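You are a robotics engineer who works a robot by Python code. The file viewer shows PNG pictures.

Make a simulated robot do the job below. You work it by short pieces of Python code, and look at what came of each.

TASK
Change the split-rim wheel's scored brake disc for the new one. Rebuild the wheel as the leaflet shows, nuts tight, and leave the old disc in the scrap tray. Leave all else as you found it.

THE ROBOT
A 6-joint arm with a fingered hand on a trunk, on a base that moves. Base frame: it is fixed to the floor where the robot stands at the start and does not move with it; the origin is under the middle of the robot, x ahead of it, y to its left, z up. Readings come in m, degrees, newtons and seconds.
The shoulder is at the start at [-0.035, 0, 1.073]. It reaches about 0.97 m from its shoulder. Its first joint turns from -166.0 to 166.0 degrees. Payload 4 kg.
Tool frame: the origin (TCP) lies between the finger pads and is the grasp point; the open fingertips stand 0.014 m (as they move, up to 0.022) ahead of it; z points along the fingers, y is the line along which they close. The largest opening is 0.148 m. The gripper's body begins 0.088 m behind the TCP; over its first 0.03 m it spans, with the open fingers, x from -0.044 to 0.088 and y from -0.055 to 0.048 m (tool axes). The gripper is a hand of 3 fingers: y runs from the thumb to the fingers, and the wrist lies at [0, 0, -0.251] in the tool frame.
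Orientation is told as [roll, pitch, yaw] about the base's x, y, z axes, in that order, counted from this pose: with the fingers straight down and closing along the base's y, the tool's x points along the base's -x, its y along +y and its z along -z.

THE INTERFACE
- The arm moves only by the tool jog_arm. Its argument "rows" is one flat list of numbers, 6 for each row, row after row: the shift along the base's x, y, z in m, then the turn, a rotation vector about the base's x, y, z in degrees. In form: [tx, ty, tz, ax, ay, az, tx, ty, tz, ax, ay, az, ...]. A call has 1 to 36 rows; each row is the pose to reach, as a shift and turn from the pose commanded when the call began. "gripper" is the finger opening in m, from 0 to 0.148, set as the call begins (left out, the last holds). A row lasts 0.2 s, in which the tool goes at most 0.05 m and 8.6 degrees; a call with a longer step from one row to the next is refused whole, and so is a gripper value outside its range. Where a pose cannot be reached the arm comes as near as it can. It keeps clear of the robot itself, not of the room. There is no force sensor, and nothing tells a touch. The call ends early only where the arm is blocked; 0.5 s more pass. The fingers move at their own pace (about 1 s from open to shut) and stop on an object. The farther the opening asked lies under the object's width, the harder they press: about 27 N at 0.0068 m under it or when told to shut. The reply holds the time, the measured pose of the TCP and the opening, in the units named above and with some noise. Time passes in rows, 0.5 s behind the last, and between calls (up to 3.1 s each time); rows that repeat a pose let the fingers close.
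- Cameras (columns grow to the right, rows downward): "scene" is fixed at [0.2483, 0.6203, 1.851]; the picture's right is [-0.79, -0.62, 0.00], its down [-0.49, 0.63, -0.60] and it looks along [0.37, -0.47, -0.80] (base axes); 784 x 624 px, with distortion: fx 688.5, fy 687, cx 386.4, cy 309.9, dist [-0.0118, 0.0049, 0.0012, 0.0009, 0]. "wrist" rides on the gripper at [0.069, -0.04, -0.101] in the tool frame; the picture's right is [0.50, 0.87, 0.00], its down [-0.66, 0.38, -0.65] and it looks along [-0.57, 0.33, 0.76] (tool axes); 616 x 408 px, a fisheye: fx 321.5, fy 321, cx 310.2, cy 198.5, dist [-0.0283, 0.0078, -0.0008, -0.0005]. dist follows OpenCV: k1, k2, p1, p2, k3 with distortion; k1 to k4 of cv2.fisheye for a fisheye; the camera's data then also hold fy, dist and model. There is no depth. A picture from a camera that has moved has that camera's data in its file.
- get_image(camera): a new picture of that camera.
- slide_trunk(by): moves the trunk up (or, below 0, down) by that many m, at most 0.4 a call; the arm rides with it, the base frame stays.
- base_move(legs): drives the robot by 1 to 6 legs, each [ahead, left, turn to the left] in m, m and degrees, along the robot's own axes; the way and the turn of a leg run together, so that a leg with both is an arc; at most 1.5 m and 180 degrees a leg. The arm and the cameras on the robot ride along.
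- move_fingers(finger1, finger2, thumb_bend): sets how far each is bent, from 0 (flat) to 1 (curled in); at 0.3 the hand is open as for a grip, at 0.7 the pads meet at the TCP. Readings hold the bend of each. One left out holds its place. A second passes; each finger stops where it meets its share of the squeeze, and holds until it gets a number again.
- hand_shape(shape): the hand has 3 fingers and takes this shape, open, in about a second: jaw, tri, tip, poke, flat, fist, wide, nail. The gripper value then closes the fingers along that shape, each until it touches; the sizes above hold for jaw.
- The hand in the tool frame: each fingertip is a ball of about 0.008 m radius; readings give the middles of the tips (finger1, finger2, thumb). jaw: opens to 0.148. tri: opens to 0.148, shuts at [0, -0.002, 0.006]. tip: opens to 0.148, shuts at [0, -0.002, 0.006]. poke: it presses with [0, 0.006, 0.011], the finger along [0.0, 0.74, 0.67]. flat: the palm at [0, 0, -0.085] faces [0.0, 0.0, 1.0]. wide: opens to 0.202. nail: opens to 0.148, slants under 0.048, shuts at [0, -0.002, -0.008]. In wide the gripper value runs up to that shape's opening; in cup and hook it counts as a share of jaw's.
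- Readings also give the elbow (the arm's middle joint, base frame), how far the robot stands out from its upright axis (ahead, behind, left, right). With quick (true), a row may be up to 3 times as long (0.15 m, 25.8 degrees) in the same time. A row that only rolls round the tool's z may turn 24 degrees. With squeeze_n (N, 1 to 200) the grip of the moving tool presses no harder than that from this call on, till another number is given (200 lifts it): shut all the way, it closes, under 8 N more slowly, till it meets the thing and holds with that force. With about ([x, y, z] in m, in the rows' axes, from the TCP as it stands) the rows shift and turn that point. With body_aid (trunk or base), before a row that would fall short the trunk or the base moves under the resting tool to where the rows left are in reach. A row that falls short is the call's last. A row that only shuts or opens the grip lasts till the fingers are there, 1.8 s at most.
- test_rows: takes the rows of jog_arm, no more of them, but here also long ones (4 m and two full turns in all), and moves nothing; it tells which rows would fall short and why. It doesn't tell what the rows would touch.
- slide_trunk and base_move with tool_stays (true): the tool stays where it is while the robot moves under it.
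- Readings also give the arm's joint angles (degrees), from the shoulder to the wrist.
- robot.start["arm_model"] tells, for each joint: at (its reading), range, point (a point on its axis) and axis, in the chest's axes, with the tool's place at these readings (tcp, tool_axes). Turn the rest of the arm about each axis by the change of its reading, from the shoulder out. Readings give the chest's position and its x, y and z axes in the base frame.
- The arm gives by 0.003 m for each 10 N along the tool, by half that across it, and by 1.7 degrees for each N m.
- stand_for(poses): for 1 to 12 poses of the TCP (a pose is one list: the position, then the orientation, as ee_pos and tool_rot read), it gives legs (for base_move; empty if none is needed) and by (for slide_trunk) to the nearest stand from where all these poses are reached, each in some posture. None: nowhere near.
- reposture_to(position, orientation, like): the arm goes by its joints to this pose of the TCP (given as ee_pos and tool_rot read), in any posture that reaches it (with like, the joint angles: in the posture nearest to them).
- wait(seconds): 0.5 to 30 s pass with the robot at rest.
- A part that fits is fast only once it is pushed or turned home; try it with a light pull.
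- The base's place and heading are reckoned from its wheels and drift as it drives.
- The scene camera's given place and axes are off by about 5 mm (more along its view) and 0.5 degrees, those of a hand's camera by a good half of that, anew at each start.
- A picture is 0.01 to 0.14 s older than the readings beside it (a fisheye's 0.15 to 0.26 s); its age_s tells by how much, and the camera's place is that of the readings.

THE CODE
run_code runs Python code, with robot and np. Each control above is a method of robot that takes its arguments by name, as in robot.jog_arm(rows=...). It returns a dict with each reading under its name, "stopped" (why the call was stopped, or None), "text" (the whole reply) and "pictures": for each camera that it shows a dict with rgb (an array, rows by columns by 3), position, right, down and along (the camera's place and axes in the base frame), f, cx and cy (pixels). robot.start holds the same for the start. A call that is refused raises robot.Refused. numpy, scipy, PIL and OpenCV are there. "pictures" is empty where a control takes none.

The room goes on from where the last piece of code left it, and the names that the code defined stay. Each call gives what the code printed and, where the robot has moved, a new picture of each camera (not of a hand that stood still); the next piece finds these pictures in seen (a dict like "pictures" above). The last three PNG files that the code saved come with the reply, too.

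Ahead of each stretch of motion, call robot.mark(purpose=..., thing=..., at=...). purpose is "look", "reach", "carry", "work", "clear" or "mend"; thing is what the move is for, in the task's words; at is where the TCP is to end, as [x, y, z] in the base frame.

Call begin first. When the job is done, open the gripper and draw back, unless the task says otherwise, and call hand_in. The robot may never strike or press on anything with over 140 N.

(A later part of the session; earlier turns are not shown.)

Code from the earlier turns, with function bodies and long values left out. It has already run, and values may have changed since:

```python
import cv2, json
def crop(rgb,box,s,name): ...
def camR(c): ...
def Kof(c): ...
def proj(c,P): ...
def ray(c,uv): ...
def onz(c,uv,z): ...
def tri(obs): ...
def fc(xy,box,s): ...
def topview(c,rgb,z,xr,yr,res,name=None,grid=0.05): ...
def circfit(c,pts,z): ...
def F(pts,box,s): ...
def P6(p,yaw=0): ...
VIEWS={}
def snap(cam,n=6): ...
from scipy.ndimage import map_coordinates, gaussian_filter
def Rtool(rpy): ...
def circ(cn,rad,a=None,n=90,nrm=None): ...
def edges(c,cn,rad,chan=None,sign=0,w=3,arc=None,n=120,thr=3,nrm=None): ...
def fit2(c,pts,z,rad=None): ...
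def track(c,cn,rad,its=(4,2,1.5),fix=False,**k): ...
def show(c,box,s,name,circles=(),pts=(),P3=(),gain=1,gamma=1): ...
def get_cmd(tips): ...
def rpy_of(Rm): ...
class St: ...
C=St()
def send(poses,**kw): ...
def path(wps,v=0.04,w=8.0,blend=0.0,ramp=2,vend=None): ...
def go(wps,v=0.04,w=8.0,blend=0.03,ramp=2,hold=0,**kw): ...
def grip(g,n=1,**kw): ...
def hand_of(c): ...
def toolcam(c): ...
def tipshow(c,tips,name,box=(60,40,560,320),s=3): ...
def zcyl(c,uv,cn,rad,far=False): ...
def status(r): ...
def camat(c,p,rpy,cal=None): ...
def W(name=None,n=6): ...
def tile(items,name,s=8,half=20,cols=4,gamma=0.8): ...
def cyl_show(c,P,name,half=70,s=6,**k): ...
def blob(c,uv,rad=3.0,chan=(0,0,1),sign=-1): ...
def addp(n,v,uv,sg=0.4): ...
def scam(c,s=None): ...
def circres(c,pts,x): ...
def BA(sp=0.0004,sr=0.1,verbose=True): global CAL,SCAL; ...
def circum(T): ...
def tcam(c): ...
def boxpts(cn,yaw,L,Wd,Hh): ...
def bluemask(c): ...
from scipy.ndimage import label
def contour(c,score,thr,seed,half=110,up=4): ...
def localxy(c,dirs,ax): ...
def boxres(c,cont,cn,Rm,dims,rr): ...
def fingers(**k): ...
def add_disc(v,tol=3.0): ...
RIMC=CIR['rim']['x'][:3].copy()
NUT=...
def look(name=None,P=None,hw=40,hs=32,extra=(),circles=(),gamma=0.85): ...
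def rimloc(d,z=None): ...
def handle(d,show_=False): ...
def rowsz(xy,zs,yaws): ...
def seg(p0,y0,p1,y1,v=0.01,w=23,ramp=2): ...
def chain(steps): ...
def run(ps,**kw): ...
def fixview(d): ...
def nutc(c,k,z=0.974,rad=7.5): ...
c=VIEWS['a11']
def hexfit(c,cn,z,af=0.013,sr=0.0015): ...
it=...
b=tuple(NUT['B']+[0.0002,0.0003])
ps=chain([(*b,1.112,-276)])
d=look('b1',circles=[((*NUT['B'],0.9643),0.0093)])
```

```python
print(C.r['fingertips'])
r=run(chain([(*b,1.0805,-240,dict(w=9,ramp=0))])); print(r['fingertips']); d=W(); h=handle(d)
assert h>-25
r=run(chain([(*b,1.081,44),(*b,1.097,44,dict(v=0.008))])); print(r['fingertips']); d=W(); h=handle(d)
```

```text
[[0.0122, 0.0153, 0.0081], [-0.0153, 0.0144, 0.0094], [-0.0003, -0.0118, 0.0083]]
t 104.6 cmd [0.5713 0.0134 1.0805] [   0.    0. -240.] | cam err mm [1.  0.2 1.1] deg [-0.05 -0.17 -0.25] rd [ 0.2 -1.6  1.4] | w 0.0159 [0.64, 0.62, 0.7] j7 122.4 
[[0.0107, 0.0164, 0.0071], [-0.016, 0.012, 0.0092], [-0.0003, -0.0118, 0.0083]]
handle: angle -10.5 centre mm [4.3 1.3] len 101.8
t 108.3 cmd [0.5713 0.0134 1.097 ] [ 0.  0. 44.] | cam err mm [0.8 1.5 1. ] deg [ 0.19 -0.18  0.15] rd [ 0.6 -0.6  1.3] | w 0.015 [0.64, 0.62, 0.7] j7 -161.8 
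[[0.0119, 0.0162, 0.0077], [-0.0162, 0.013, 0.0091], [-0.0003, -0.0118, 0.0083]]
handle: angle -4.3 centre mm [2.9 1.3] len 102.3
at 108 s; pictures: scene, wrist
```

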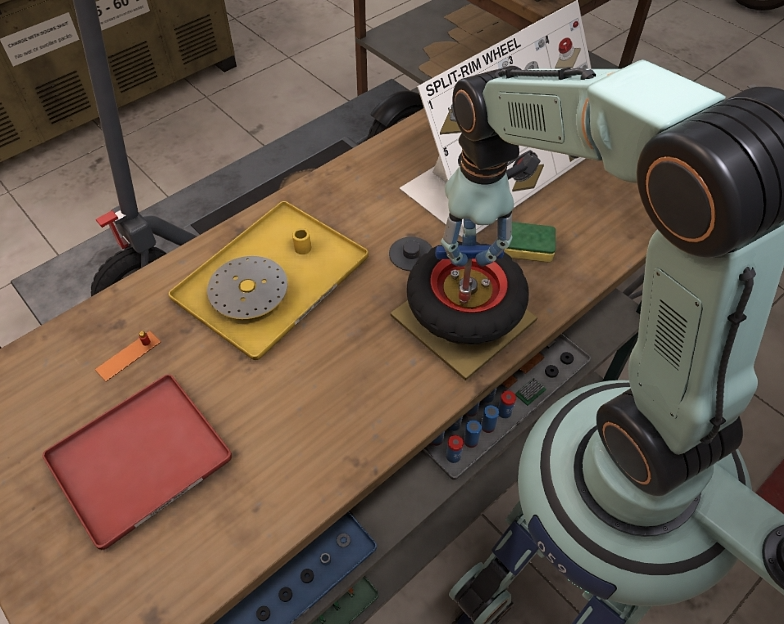

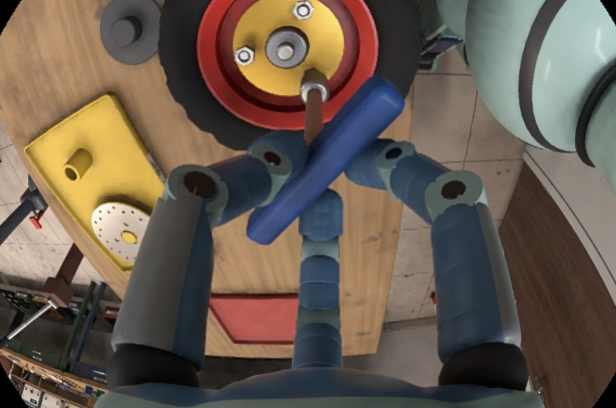

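```python
def seated(tol=0.003):
    dz=0.5*(C.hp[2]+C.r['ee_pos'][2])-C.p[2]
    assert dz<tol,'socket high by %.4f'%dz
r=run(chain([(*b,1.097,-256),(*b,1.0815,-256,dict(v=0.007))])); seated()
for z0,z1 in ((1.0815,1.082),(1.082,1.083),(1.083,1.084)):
    r=run(chain([(*b,z0,44),(*b,1.098,44,dict(v=0.008)),(*b,1.098,-256),(*b,z1,-256,dict(v=0.008))])); seated()
r=run(chain([(*b,1.084,46),(*b,1.112,46,dict(v=0.009))]))
d=look('b2'); handle(d); print([nutc(d['S'],k) for k in 'AB'],r['fingertips'])
```

```text
t 112.4 cmd [0.5713 0.0134 1.0815] [   0.    0. -256.] | cam err mm [1.7 1.1 5.8] deg [-0.24  0.19  0.23] rd [ 0.7 -0.6  7.5] | w 0.0145 [0.64, 0.63, 0.7] j7 138.3 
Traceback (most recent call last):
  File "code57", line 5, in <module>
    r=run(chain([(*b,1.097,-256),(*b,1.0815,-256,dict(v=0.007))])); seated()
                                                                    ~~~~~~^^
  File "code57", line 4, in seated
    assert dz<tol,'socket high by %.4f'%dz
           ^^^^^^
AssertionError: socket high by 0.0067
at 112 s; pictures: scene, wrist
```

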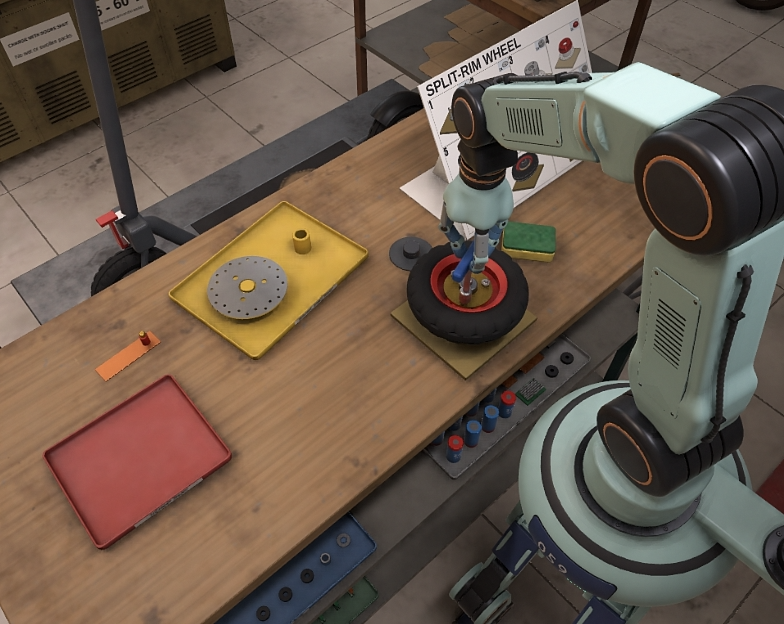

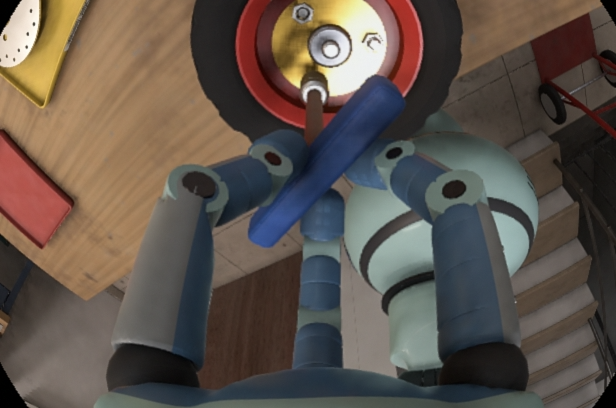

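```python
d=look('b3',circles=[((*NUT['B'],0.971),0.0093)],extra=[[(*NUT['B'],0.971+0.019)]]); handle(d); print(C.r['fingertips']); rimloc(d)
```

```text
handle: angle -4.2 centre mm [4.2 1.9] len 103.3
[[0.0122, 0.0157, 0.0073], [-0.0144, 0.0143, 0.0084], [-0.0005, -0.0108, 0.0079]]
rim seen [ 0.5819 -0.0136  0.9733] hand off (mm) [ 0.4 -1.1  7. ] res 5e-05 57
at 112 s; pictures: look.png
```

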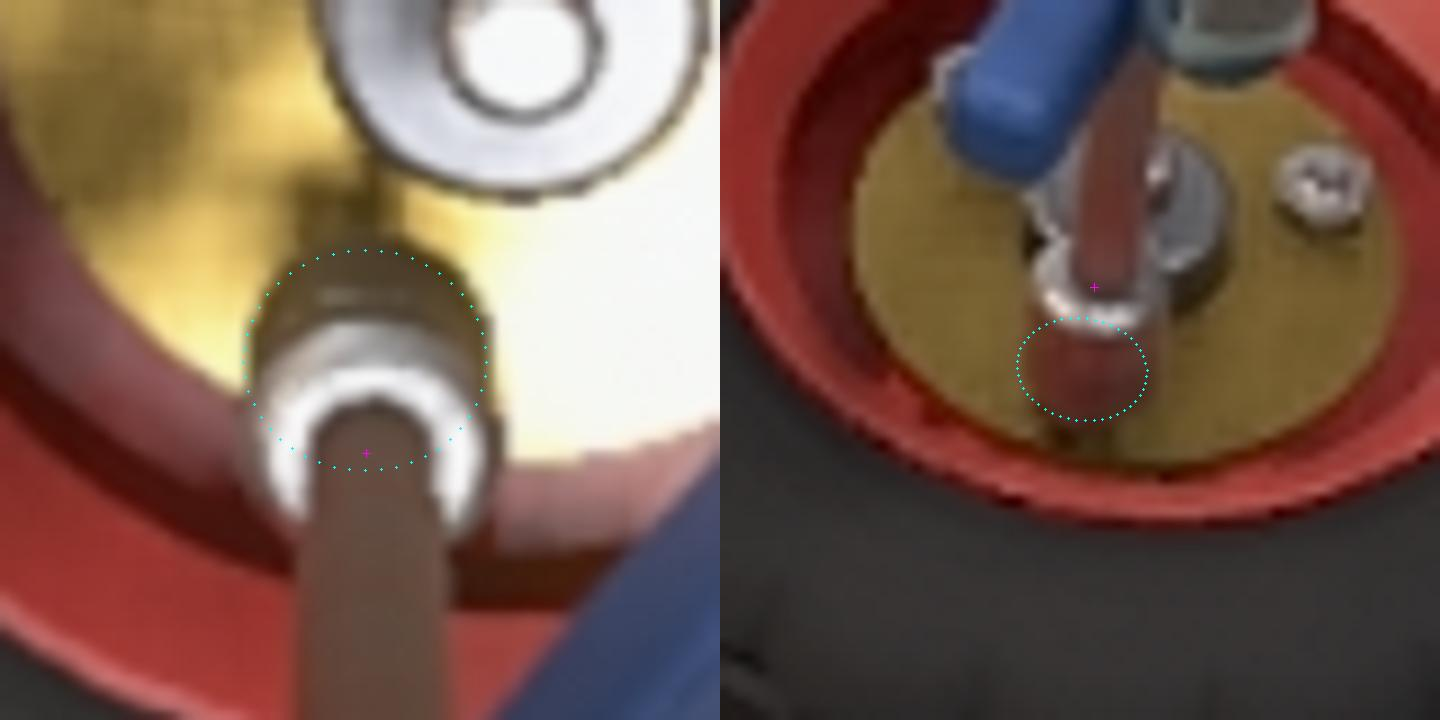

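```python
def sock(d,z=-0.098,verbose=True):
    """shaft foot in the hand frame at yaw 0 (base-like axes)"""
    t=tcam(d); cn=np.array([0,0,z]); 
    for w in (4,2.5,2):
        pts=edges(t,cn,0.0048,sign=1,w=w,arc=[(110,310)],n=48,thr=6,chan=(0,0.5,0.5)); x,md,n=fit2(t,pts,z,0.0048); cn[:2]=x[:2]
    if verbose: print('socket in hand mm',(cn[:2]*1e3).round(2),'res',round(md*1e3,2),n)
    return cn[:2].copy()
def rot2(v,deg): a_=np.radians(deg); return np.array([[np.cos(a_),-np.sin(a_)],[np.sin(a_),np.cos(a_)]])@np.array(v)
for v in ('w5','w6','a1','a2','a4','a5','a6','a7','a8','a9','a10','a11','b1','b3'):
    s_=sock(VIEWS[v],verbose=False); p,o=VIEWS[v]['cmd']; print(v,(s_*1e3).round(2),'world',(p[:2]+rot2(s_,o[2])).round(4),o[2],p[2])
```

```text
w5 [-2.17  0.53] world [0.9126 0.039 ] -180.0 1.048
w6 [0.75 0.67] world [ 0.612  -0.0183] -270.0 1.125
a1 [0.66 0.61] world [ 0.6115 -0.0182] -276.0 1.092
a2 [0.59 0.42] world [ 0.6118 -0.0177] -276.0 1.0795
a4 [1.08 0.77] world [ 0.6127 -0.0175] 34.0 1.081
a5 [-0.67  1.49] world [ 0.6108 -0.0178] 34.0 1.098
a6 [1.07 0.94] world [ 0.6111 -0.0177] -264.0 1.0815
a7 [1.19 1.27] world [ 0.6124 -0.017 ] 38.0 1.1
a8 [1.29 0.9 ] world [ 0.6127 -0.0172] 38.0 1.102
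a9 [1.29 0.77] world [ 0.6127 -0.0173] 38.0 1.112
a10 [1.37 0.8 ] world [ 0.6128 -0.0172] 38.0 1.112
a11 [1.08 0.73] world [ 0.6126 -0.0175] 38.0 1.112
b1 [1.11 0.35] world [0.5711 0.0145] -276.0 1.0805
b3 [2.04 2.05] world [0.5688 0.0149] -256.0 1.0815
at 112 s; pictures: none, as the robot has not moved
```

```python
robot.mark(purpose='mend',thing='second wheel nut',at=[float(b[0]),float(b[1]),1.082])
r=run(chain([(b[0]+0.001,b[1],1.094,-256,dict(v=0.007))]))
d=look('b4',circles=[((*NUT['B'],C.p[2]-0.117),0.0093)],extra=[[(*NUT['B'],C.p[2]-0.098)]]); handle(d); s_=sock(d); print(C.p[:2]+rot2(s_,C.rpy[2]),r['fingertips'])
```

```text
t 113.5 cmd [0.5723 0.0134 1.094 ] [   0.    0. -256.] | cam err mm [ 0.7  0.7 -1.4] deg [-0.02  0.02  0.38] rd [ 0.6  0.4 -0.1] | w 0.0149 [0.64, 0.63, 0.7] j7 138.3 
handle: angle -3.7 centre mm [3.7 1.4] len 102.4
socket in hand mm [1.62 2.51] res 0.07 27
[0.5695 0.0144] [[0.0125, 0.016, 0.0075], [-0.0144, 0.0143, 0.0084], [-0.0001, -0.0123, 0.0088]]
at 113 s; pictures: scene, wrist, look.png
```

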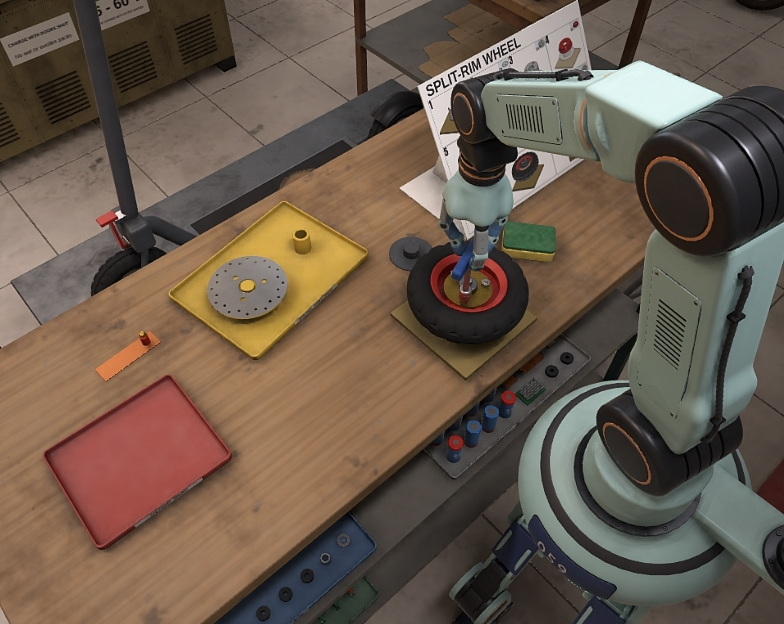

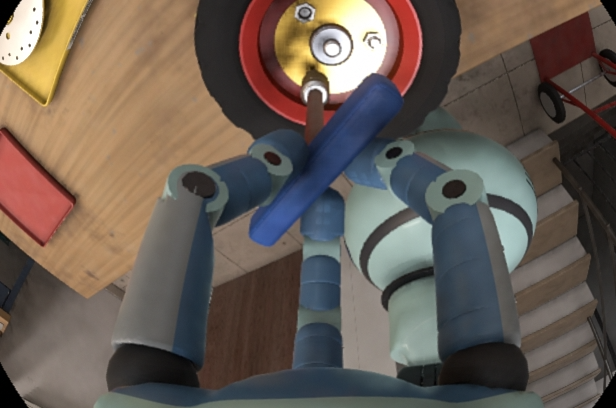

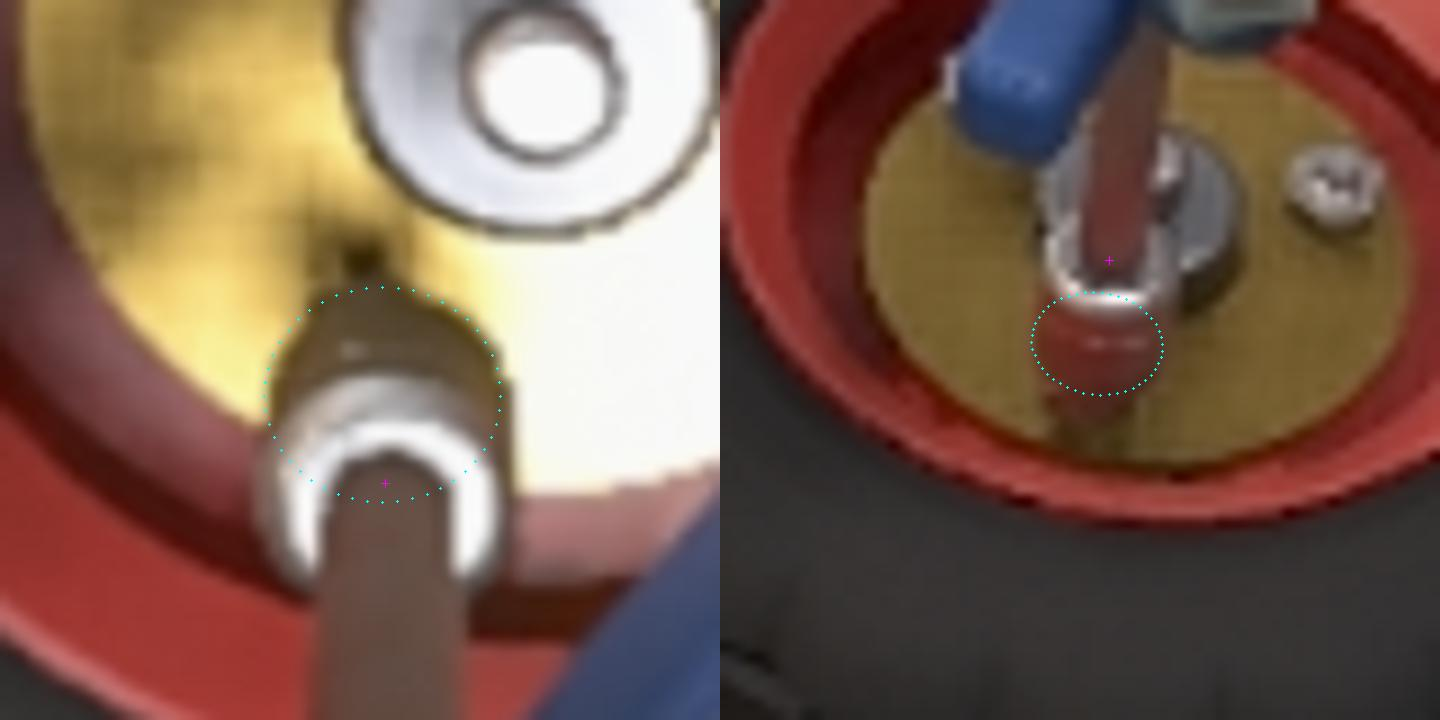

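```python
b2=(0.5736,0.0135)
r=run(chain([(*b2,1.091,-256,dict(v=0.004)),(*b2,1.083,-256,dict(v=0.004))]))
d=look('b5',circles=[((*NUT['B'],C.p[2]-0.117),0.0093)],extra=[[(*NUT['B'],C.p[2]-0.098)]]); handle(d); s_=sock(d); print(C.p[:2]+rot2(s_,C.rpy[2]),r['fingertips'])
```

```text
t 114.9 cmd [0.5736 0.0135 1.083 ] [   0.    0. -256.] | cam err mm [0.9 0.5 0.8] deg [-0.03 -0.06  0.35] rd [-0.4 -0.7 -0.7] | w 0.0149 [0.64, 0.63, 0.7] j7 138.2 
handle: angle -4.1 centre mm [4.1 1.6] len 103.1
socket in hand mm [2.31 2.97] res 0.06 27
[0.5702 0.015 ] [[0.0125, 0.016, 0.0075], [-0.0144, 0.0143, 0.0084], [-0.0001, -0.0123, 0.0088]]
at 115 s; pictures: scene, wrist, look.png
```

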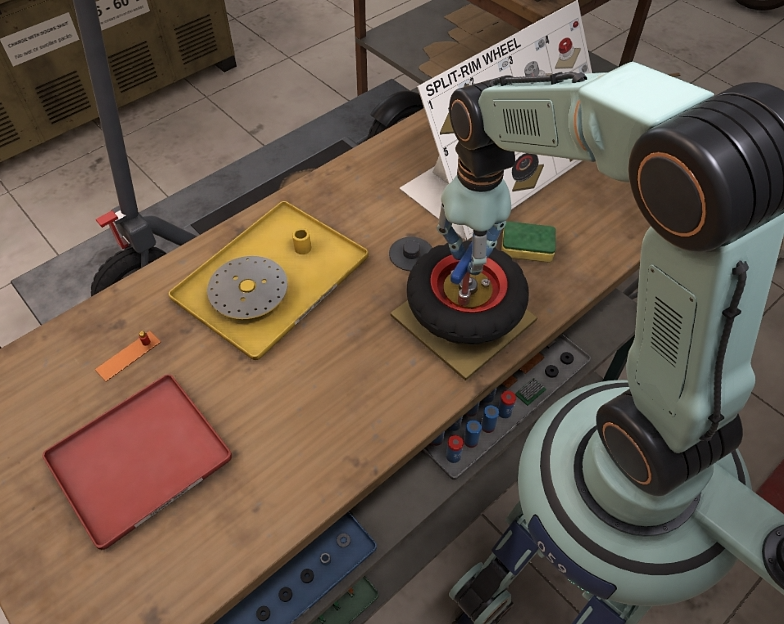

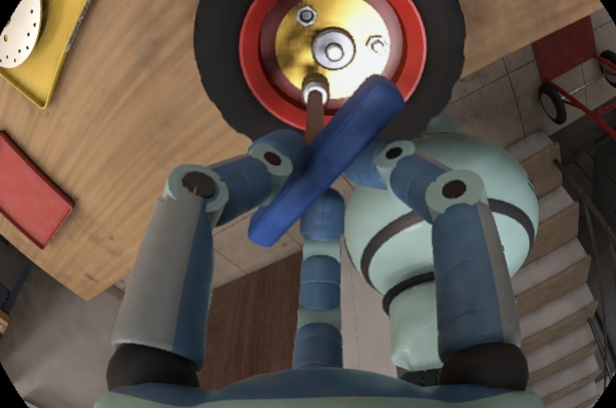

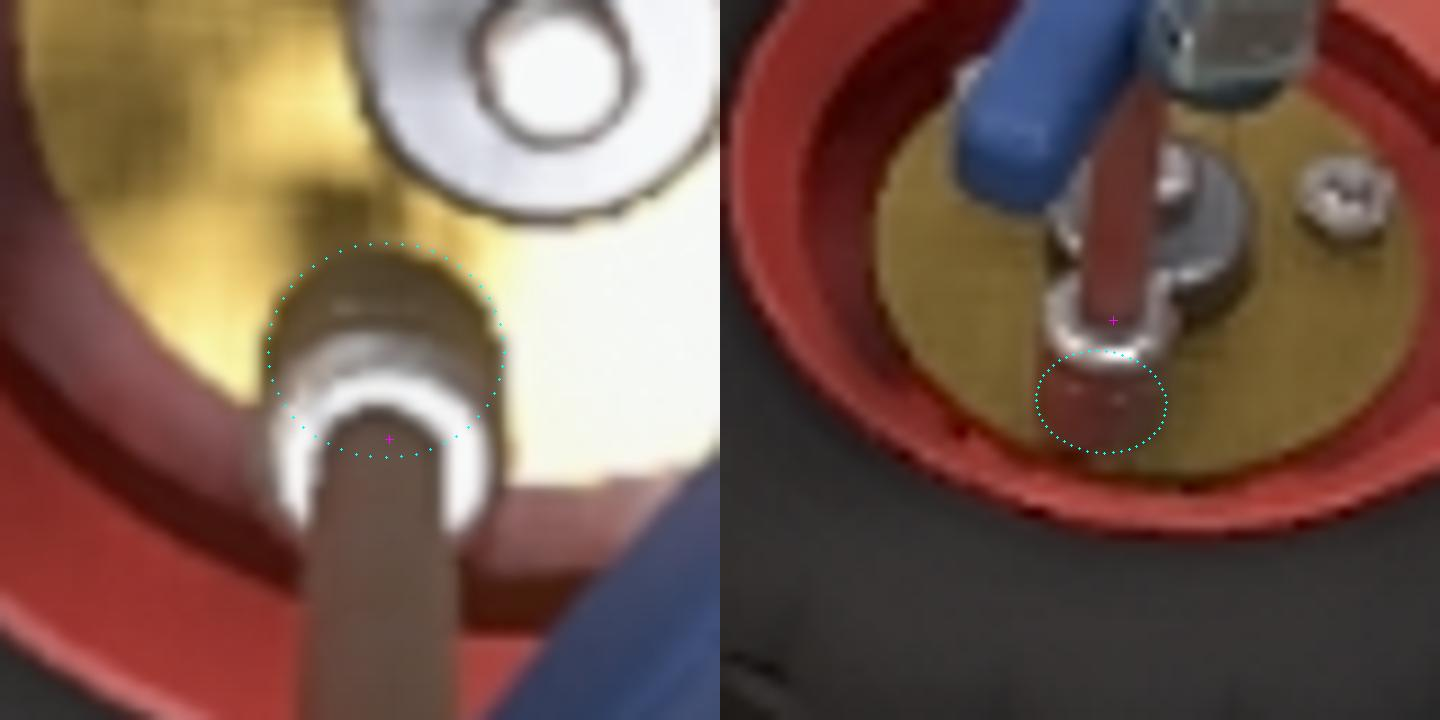

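```python
BIAS=np.array([-0.0005,0.0014])   # shaft-foot reading when seated, less the nut's place (hand near yaw -265)
def engage(k,z,bias=None):
    d=W(n=3); s_=sock(d); y=C.rpy[2]
    p=NUT[k]+(BIAS if bias is None else bias)-rot2(s_,y)
    assert np.linalg.norm(p-NUT[k])<0.005
    r=run(chain([(*p,C.p[2]-0.003,y,dict(v=0.005,ramp=0)),(*p,z,y,dict(v=0.006,ramp=0))])); seated(); return r
def stroke_out(k,z,y1,y0=None,zup=1.098):
    c=tuple(NUT[k]+[0.0002,0.0003]); y=C.rpy[2]
    st=[(*c,z,y+16,dict(w=8,ramp=0)),(*c,z,y1),(*c,zup,y1,dict(v=0.008))]
    if y0 is not None: st.append((*c,zup,y0))
    return run(chain(st))
robot.mark(purpose='work',thing='second wheel nut',at=[float(b[0]),float(b[1]),1.084])
stroke_out('B',1.082,44,-256)
for z in (1.082,1.083):
    engage('B',z); stroke_out('B',z,44,-256)
engage('B',1.084); stroke_out('B',1.084,47,zup=1.112)
d=look('b6'); handle(d); print([nutc(d['S'],k) for k in 'AB'],C.r['fingertips'])
```

```text
t 122.3 cmd [0.5713 0.0134 1.098 ] [   0.    0. -256.] | cam err mm [-0.1  1.6  0.1] deg [0.05 0.1  0.3 ] rd [ 0.7 -0.7 -0.3] | w 0.0148 [0.64, 0.63, 0.7] j7 138.3 
socket in hand mm [1.67 1.82] res 0.06 27
t 123.6 cmd [0.5728 0.0133 1.082 ] [   0.    0. -256.] | cam err mm [0.6 1.6 1. ] deg [ 0.1  -0.04  0.33] rd [ 0.8 -1.5  0.1] | w 0.0148 [0.64, 0.63, 0.7] j7 138.2 
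t 130.7 cmd [0.5713 0.0134 1.098 ] [   0.    0. -256.] | cam err mm [0.7 0.1 0.9] deg [ 0.08 -0.1   0.08] rd [-0.3 -0.7  0.4] | w 0.0148 [0.64, 0.63, 0.7] j7 138.6 
socket in hand mm [1.37 1.57] res 0.08 27
t 131.7 cmd [0.5725 0.0135 1.083 ] [   0.    0. -256.] | cam err mm [-0.7  1.  -0.4] deg [ 0.15 -0.13  0.26] rd [-0.4  0.2 -0.4] | w 0.0148 [0.64, 0.63, 0.7] j7 138.2 
t 138.8 cmd [0.5713 0.0134 1.098 ] [   0.    0. -256.] | cam err mm [-0.5  1.1  1.9] deg [ 0.09 -0.2   0.14] rd [ 0.1 -0.6  0.8] | w 0.0148 [0.64, 0.63, 0.7] j7 138.3 
socket in hand mm [1.49 1.36] res 0.06 27
t 139.8 cmd [0.5723 0.0134 1.084 ] [   0.    0. -256.] | cam err mm [ 0.2 -0.3  0.1] deg [ 0.14 -0.16  0.34] rd [0.4 0.1 0. ] | w 0.0148 [0.64, 0.63, 0.7] j7 138.0 
t 144.3 cmd [0.5713 0.0134 1.112 ] [ 0.  0. 47.] | cam err mm [1.2 2.5 0.1] deg [ 0.08 -0.13  0.01] rd [-0.1  0.3  0. ] | w 0.0148 [0.64, 0.63, 0.7] j7 -164.3 
handle: angle -2.3 centre mm [2.5 1.2] len 102.6
[(array([454.67, 272.55]), np.float64(0.9755), np.float64(0.2), 41.6), (array([463.63, 297.15]), np.float64(0.974), np.float64(0.22), 40.1)] [[0.0115, 0.015, 0.0087], [-0.0147, 0.0141, 0.0082], [-0.0001, -0.0123, 0.0088]]
at 144 s; pictures: scene, wrist, look.png
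```

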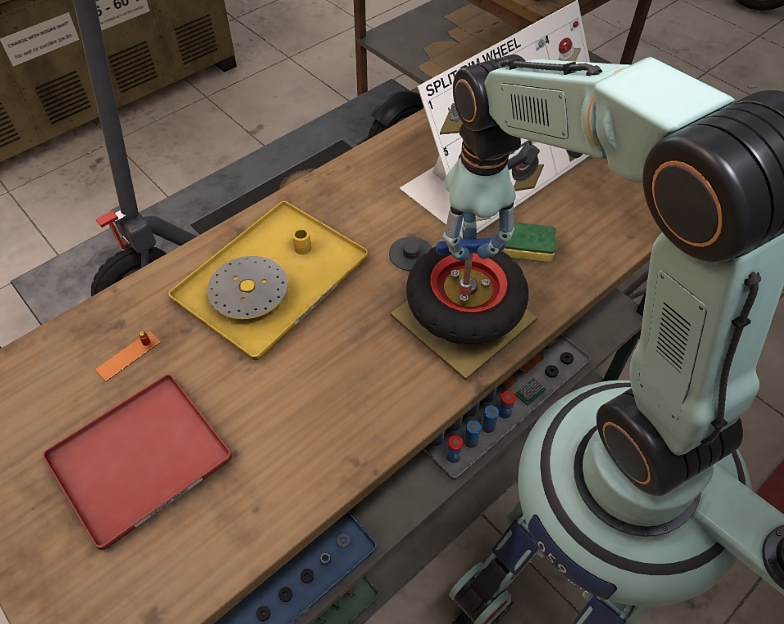

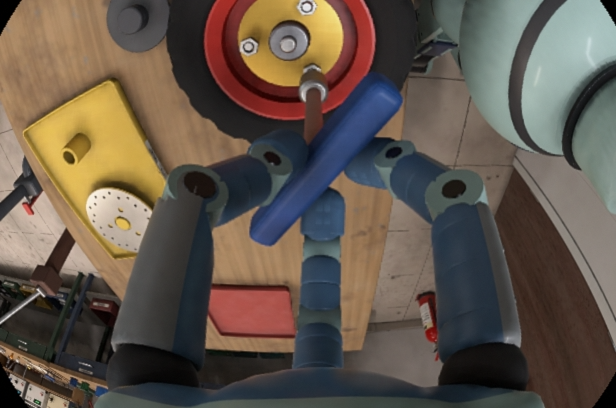

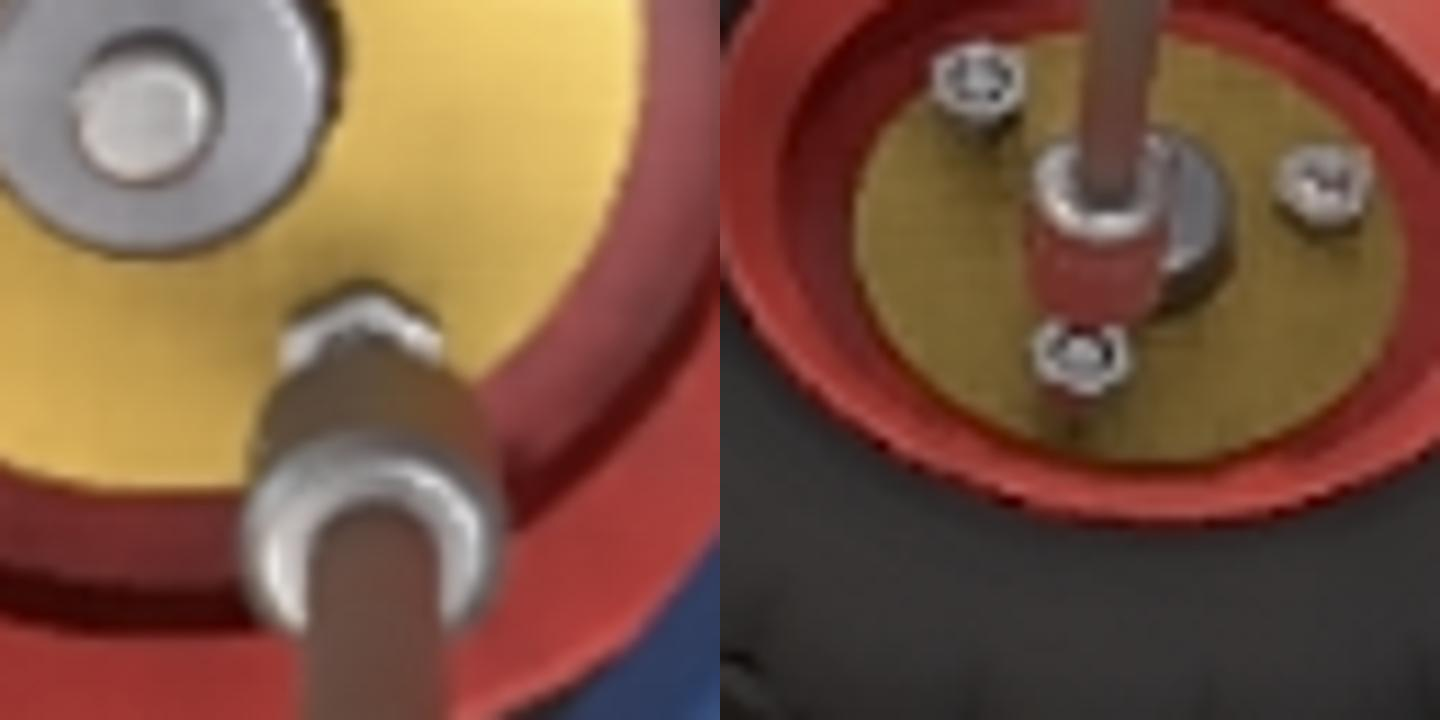

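```python
c_=tuple(NUT['C']+[0.0002,0.0003])
robot.mark(purpose='work',thing='third wheel nut',at=[float(c_[0]),float(c_[1]),1.084])
r=run(chain([(*c_,1.112,19,dict(v=0.02,w=8,ramp=0)),(*c_,1.112,-276),(*c_,1.097,-276,dict(v=0.009))]))
engage('C',1.0805)
r=run(chain([(*c_,1.0805,-240,dict(w=8,ramp=0))])); print(r['fingertips']); d=W(); h=handle(d)
assert h>-25
r=run(chain([(*c_,1.081,40),(*c_,1.098,40,dict(v=0.008)),(*c_,1.098,-260)]))
for z in (1.0815,1.082,1.083):
    engage('C',z); stroke_out('C',z,40,-260)
engage('C',1.084); stroke_out('C',1.084,43,zup=1.112)
d=look('c6'); handle(d); print([nutc(d['S'],k) for k in 'ABC'],C.r['fingertips'])
```

```text
t 149.0 cmd [ 0.564 -0.038  1.097] [   0.    0. -276.] | cam err mm [ 1.4  0.9 -0.7] deg [0.2  0.1  0.11] rd [0.1 0.3 0.1] | w 0.0148 [0.64, 0.63, 0.7] j7 151.5 
socket in hand mm [1.26 1.27] res 0.06 27
t 150.1 cmd [ 0.5644 -0.0383  1.0805] [   0.    0. -276.] | cam err mm [0.3 0.2 1.1] deg [0.17 0.14 0.28] rd [-0.4  0.4  2.1] | w 0.0145 [0.64, 0.63, 0.7] j7 151.3 
t 151.4 cmd [ 0.564  -0.038   1.0805] [   0.    0. -240.] | cam err mm [ 0.1 -0.9  2. ] deg [ 0.06 -0.04  0.03] rd [-0.3 -0.4  2.2] | w 0.0155 [0.64, 0.63, 0.7] j7 115.1 
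[[0.0111, 0.016, 0.0072], [-0.0165, 0.0114, 0.0073], [-0.0001, -0.0123, 0.0088]]
handle: angle -7.4 centre mm [3.9 1. ] len 103.5
t 158.5 cmd [ 0.564 -0.038  1.098] [   0.    0. -260.] | cam err mm [-0.2  1.3 -0.2] deg [ 0.07 -0.27  0.2 ] rd [ 0.  -0.7 -1.9] | w 0.0146 [0.64, 0.63, 0.7] j7 135.1 
socket in hand mm [1.55 1.81] res 0.06 27
t 159.6 cmd [ 0.5653 -0.0382  1.0815] [   0.    0. -260.] | cam err mm [0.  0.  0.4] deg [ 0.06 -0.2   0.41] rd [-0.   0.6  2.6] | w 0.0146 [0.64, 0.63, 0.7] j7 134.9 
t 167.2 cmd [ 0.564 -0.038  1.098] [   0.    0. -260.] | cam err mm [ 1.1 -0.1 -1.2] deg [0.04 0.05 0.03] rd [ 1.1 -0.1 -1.7] | w 0.0146 [0.64, 0.63, 0.7] j7 135.5 
socket in hand mm [1.68 1.87] res 0.05 27
t 168.2 cmd [ 0.5654 -0.0383  1.082 ] [   0.    0. -260.] | cam err mm [0.7 1.5 0.3] deg [-0.07 -0.02  0.13] rd [-0.4 -0.7 -0.3] | w 0.0146 [0.64, 0.63, 0.7] j7 135.2 
t 175.5 cmd [ 0.564 -0.038  1.098] [   0.    0. -260.] | cam err mm [-0.2  1.3 -0.2] deg [ 0.08 -0.16  0.01] rd [ 0.7 -0.3 -1.2] | w 0.0145 [0.64, 0.63, 0.7] j7 135.5 
socket in hand mm [1.43 1.6 ] res 0.05 27
t 176.5 cmd [ 0.5651 -0.0381  1.083 ] [   0.    0. -260.] | cam err mm [-1.3  0.1 -0.7] deg [ 0.21 -0.1   0.26] rd [ 0.5 -2.3 -0.2] | w 0.0146 [0.64, 0.63, 0.7] j7 135.1 
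t 183.8 cmd [ 0.564 -0.038  1.098] [   0.    0. -260.] | cam err mm [0.9 1.5 0.6] deg [ 0.02 -0.04  0.01] rd [-0.5  0.3 -0.4] | w 0.0145 [0.64, 0.63, 0.7] j7 135.5 
socket in hand mm [1.37 1.45] res 0.09 27
t 184.8 cmd [ 0.565 -0.038  1.084] [   0.    0. -260.] | cam err mm [-1.3  1.1  0.2] deg [ 0.07 -0.13  0.26] rd [-0.5  0.2  0.4] | w 0.0145 [0.64, 0.63, 0.7] j7 135.2 
t 189.3 cmd [ 0.564 -0.038  1.112] [ 0.  0. 43.] | cam err mm [1.1 1.  0.1] deg [-0.05 -0.05  0.07] rd [0.5 0.6 0.6] | w 0.0145 [0.64, 0.63, 0.7] j7 -167.4 
handle: angle -3.0 centre mm [2.5 1.3] len 102.3
[(array([454.7 , 272.56]), np.float64(0.9755), np.float64(0.23), 40.0), (array([463.65, 296.86]), np.float64(0.9748), np.float64(0.25), 45.6), (array([485.54, 279.85]), np.float64(0.9745), np.float64(0.19), 37.8)] [[0.0114, 0.0146, 0.0085], [-0.0153, 0.0143, 0.008], [-0.0001, -0.0123, 0.0088]]
at 189 s; pictures: scene, wrist, look.png
```

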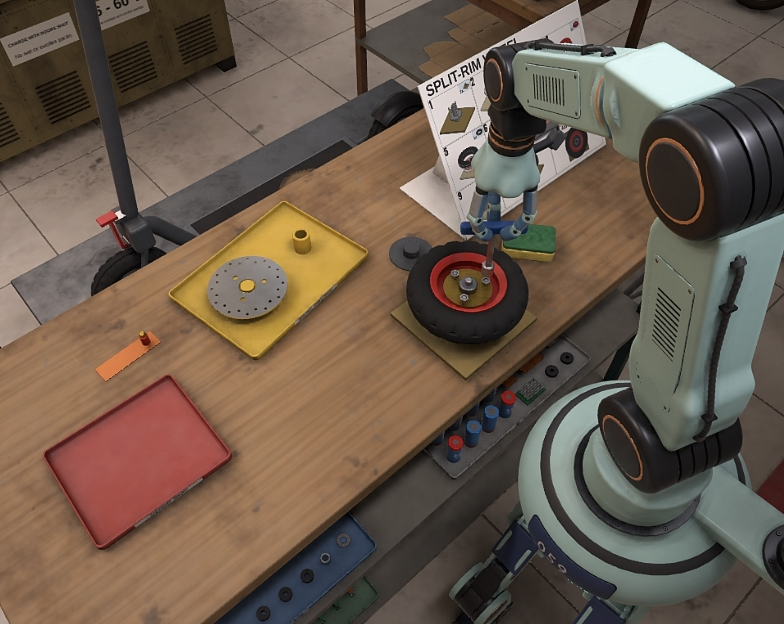

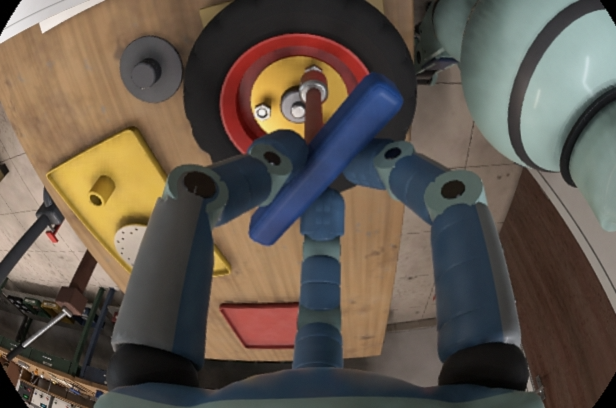

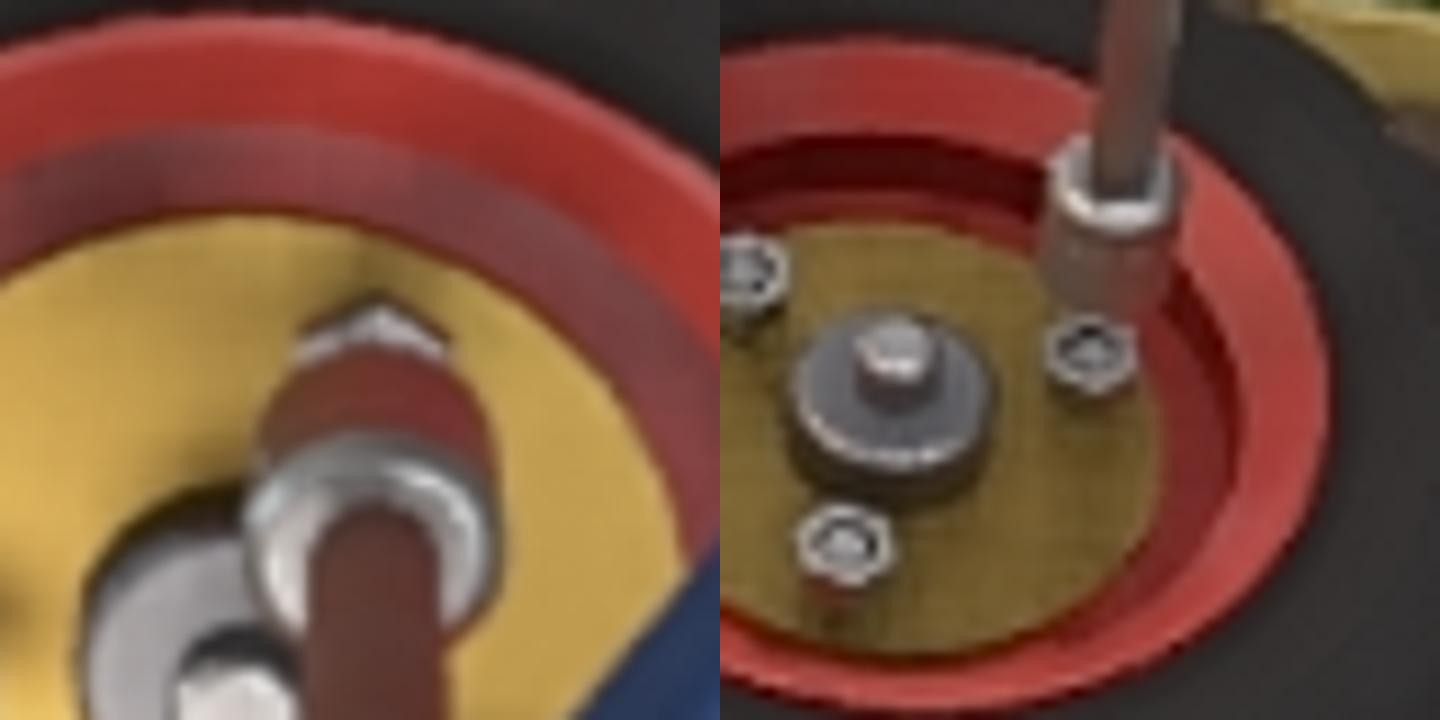

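```python
HOLD=np.array([0.9104,0.0395])
robot.mark(purpose='carry',thing='socket wrench',at=[0.9104,0.0395,1.0])
r=go([(0.60,-0.03,1.122,38),(0.74,0.0,1.115,20),(0.86,0.03,1.075,6),(0.9098,0.0388,1.047,3)],blend=0.04,hold=1)
Ph=np.array([*HOLD,0.9197])
d=look('h1',P=(*HOLD,0.93),circles=[(Ph,0.0155),(Ph,0.0105),((*HOLD,C.p[2]-0.117),0.0093)],extra=[[(*HOLD,C.p[2]-0.098)]]); handle(d); s_=sock(d); print(C.p[:2]+rot2(s_,C.rpy[2]))
```

```text
t 192.1 cmd [0.9098 0.0388 1.047 ] [0. 0. 3.] | cam err mm [1.6 1.2 0.7] deg [0.23 0.11 0.2 ] rd [0.  2.2 1.5] | w 0.0146 [0.64, 0.63, 0.7] j7 -102.9 
handle: angle -2.8 centre mm [3.1 1.3] len 102.7
socket in hand mm [1.66 1.32] res 0.12 27
[0.9114 0.0402]
at 192 s; pictures: scene, wrist, look.png
```

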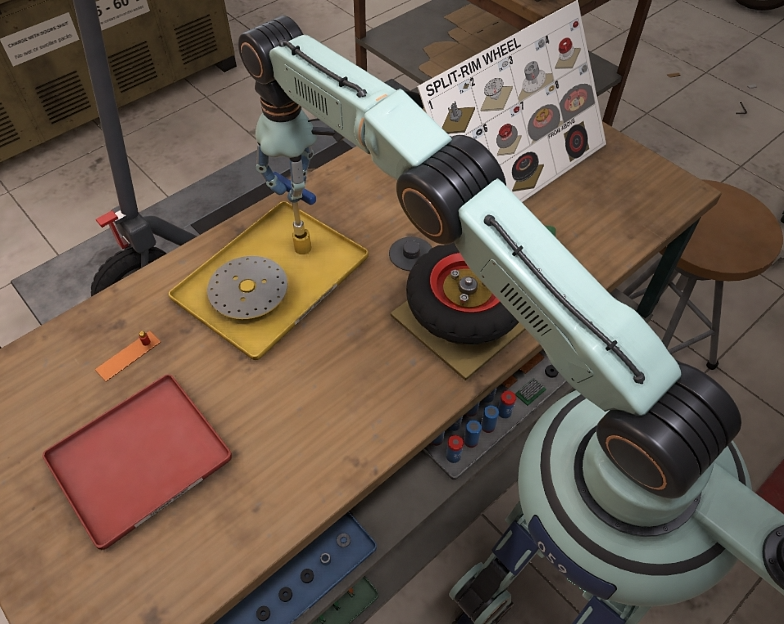

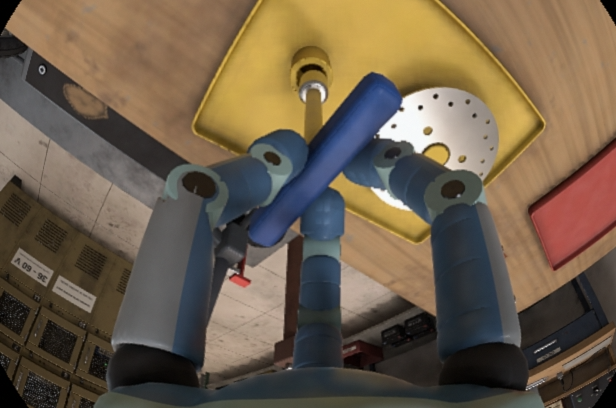

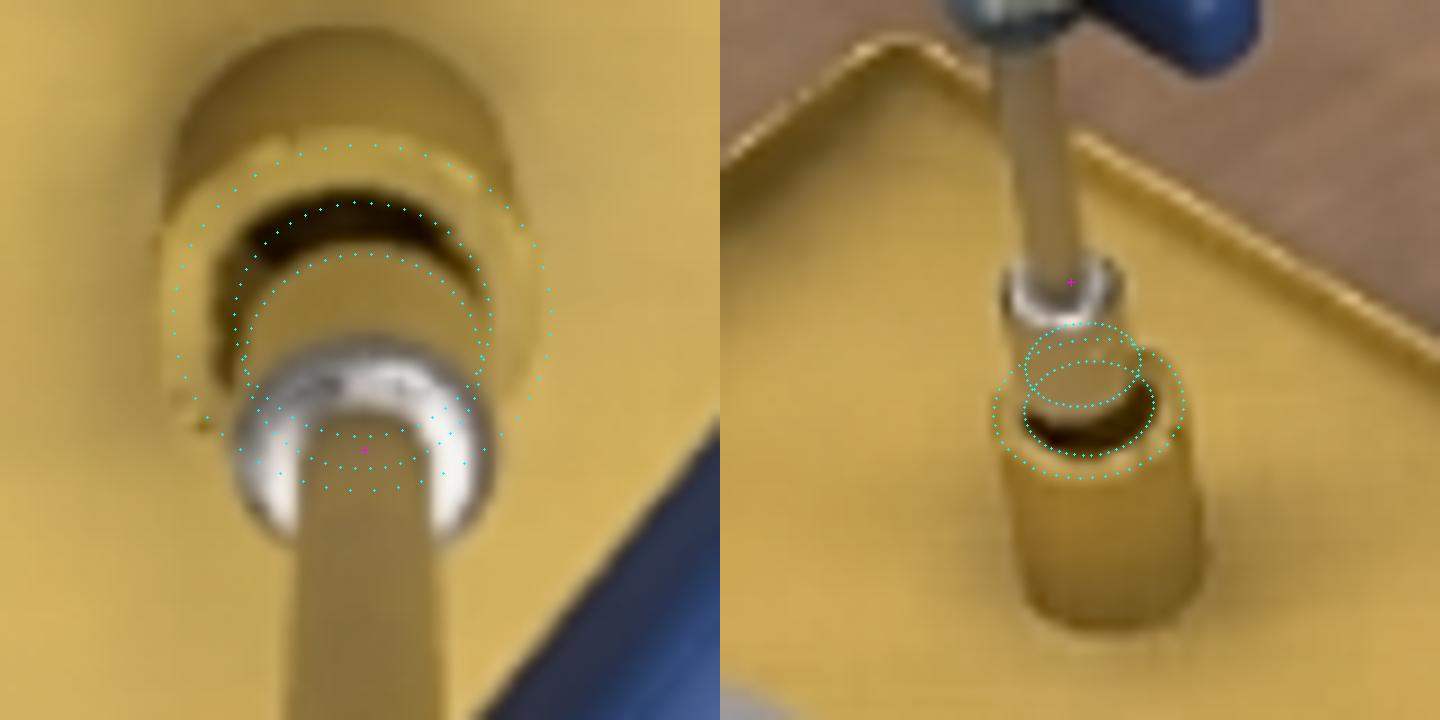

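```python
hp_=(0.9092,0.0372)
r=run(chain([(*hp_,1.042,3,dict(v=0.004)),(*hp_,1.030,3,dict(v=0.006,ramp=0))])); seated(0.004)
r=run(chain([(0.9095,0.0378,1.0,3,dict(v=0.012))])); print(r['fingertips'])
d=look('h2',P=(*HOLD,0.92)); handle(d)
```

```text
t 193.4 cmd [0.9092 0.0372 1.03  ] [0. 0. 3.] | cam err mm [ 0.6 -0.3  0.5] deg [0.17 0.04 0.29] rd [ 0.   0.1 -0.6] | w 0.0146 [0.64, 0.63, 0.7] j7 -103.4 
t 194.4 cmd [0.9095 0.0378 1.    ] [0. 0. 3.] | cam err mm [2.1 1.4 0.3] deg [0.29 0.   0.23] rd [ 0.3  0.6 -0.7] | w 0.0146 [0.64, 0.63, 0.7] j7 -103.6 
[[0.0114, 0.0146, 0.0085], [-0.0149, 0.0134, 0.0079], [-0.0001, -0.0123, 0.0088]]
handle: angle -3.1 centre mm [3.1 1.5] len 102.6
at 194 s; pictures: scene, wrist, look.png
```

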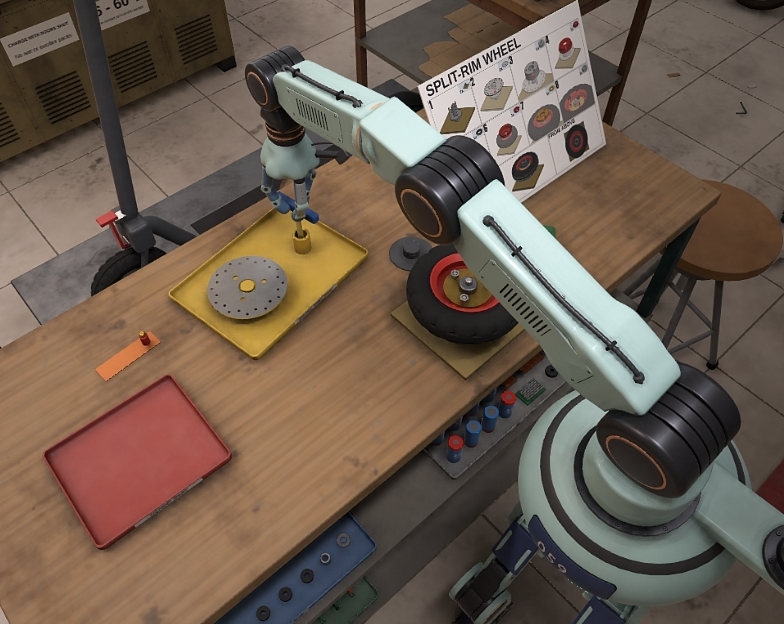

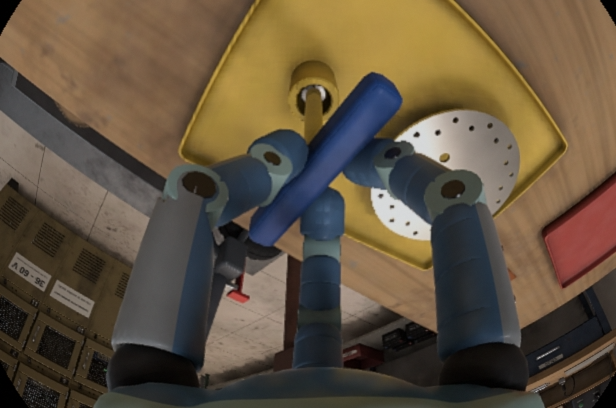

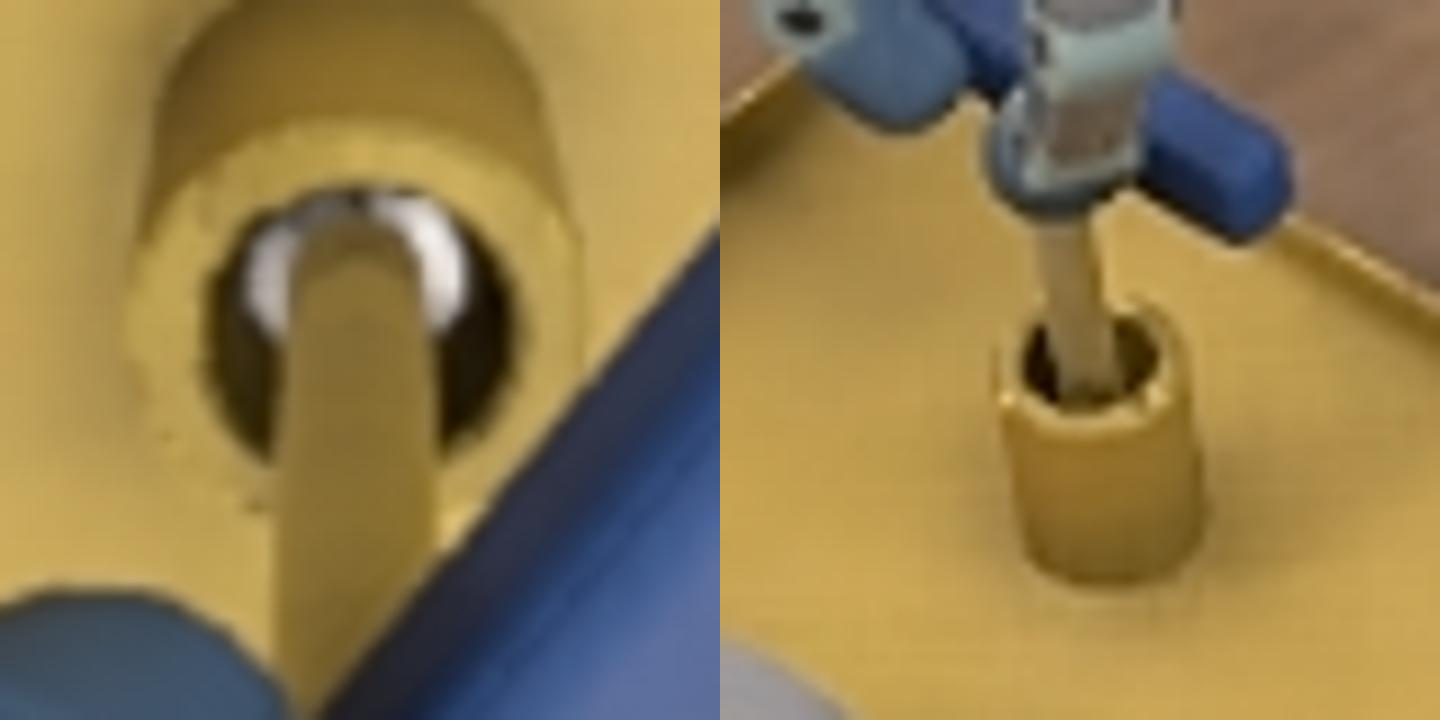

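```python
t=tcam(VIEWS['w1'])
def fplane(uv,bearing,off):
    # finger's plane through the tool axis at this bearing (hand at yaw 0); off = offset of the joint's face toward the camera
    u=np.array([np.cos(np.radians(bearing)),np.sin(np.radians(bearing)),0]); n=np.array([-u[1],u[0],0]); n*=np.sign(n@t['position'])
    dd=ray(t,uv)[0]; s=(off-n@t['position'])/(n@dd); P=t['position']+s*dd; return round(P@u*1e3,1),round(P[2]*1e3,1)
for nm,(pip,dip,tipl) in {'0.148':((530,171),(508.5,101.5),(495,68)),'0.070':((511.5,170.5),(450,119.5),(410,100)),'0.056':((497.5,172),(432,125.5),(392,109)),'0.031':((469.5,177),(402,135),(362,122))}.items():
    print(nm,'PIP',fplane(pip,150,0.0105),'DIP',fplane(dip,150,0.009),'far outline',fplane(tipl,150,0.004))
# tyre silhouettes: for each ray, closest approach as a curve r(z)
import matplotlib; matplotlib.use('Agg'); import matplotlib.pyplot as plt
fig,ax_=plt.subplots(figsize=(9,7))
for v,col in (('v0','r'),('w1','b'),('S','g'),('a11','m'),('w6','c'),('c3','k'),('c2','y')):
    c=VIEWS[v]; im=c['rgb'].astype(float); sc=im[...,0]-im[...,2]
    m=((sc<9)&(im.mean(2)<75)&(im[...,2]-im[...,0]<7)).astype(np.uint8)
    # rays of dark, neutral pixels that border on the wood
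    wood=((sc>22)&(im[...,1]>im[...,2]+6)&(im[...,0]<1.6*im[...,1])).astype(np.uint8)
    e_=(m>0)&(cv2.dilate(wood,np.ones((5,5),np.uint8))>0)&(cv2.erode(m,np.ones((3,3),np.uint8))==0)
    ys,xs=np.nonzero(e_); R_=ray(c,np.c_[xs,ys]); zs=np.linspace(0.915,0.99,60)
    for dd in R_[::4]:
        P=c['position']+((zs-c['position'][2])/dd[2])[:,None]*dd; rr=np.linalg.norm(P[:,:2]-RIMC[:2],axis=1)
        if 0.05<rr.min()<0.108 and rr[(zs>0.945)&(zs<0.962)].min()>0.095: ax_.plot(rr,zs,col,lw=0.25)
ax_.set_xlim(0.045,0.115); ax_.set_ylim(0.915,0.99); ax_.set_aspect(1); ax_.grid(); fig.savefig('prof.png',dpi=110); plt.close(fig)
```

```text
0.148 PIP (np.float64(66.2), np.float64(47.4)) DIP (np.float64(78.2), np.float64(14.2)) far outline (np.float64(91.0), np.float64(-20.1))
0.070 PIP (np.float64(62.0), np.float64(44.7)) DIP (np.float64(56.5), np.float64(10.7)) far outline (np.float64(49.2), np.float64(-22.6))
0.056 PIP (np.float64(58.5), np.float64(43.2)) DIP (np.float64(50.0), np.float64(9.8)) far outline (np.float64(40.3), np.float64(-21.6))
0.031 PIP (np.float64(51.1), np.float64(40.8)) DIP (np.float64(39.2), np.float64(7.9)) far outline (np.float64(26.1), np.float64(-21.9))
Traceback (most recent call last):
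  File "code66", line 10, in <module>
    import matplotlib; matplotlib.use('Agg'); import matplotlib.pyplot as plt
    ^^^^^^^^^^^^^^^^^
ModuleNotFoundError: No module named 'matplotlib'
at 194 s; pictures: none, as the robot has not moved
```

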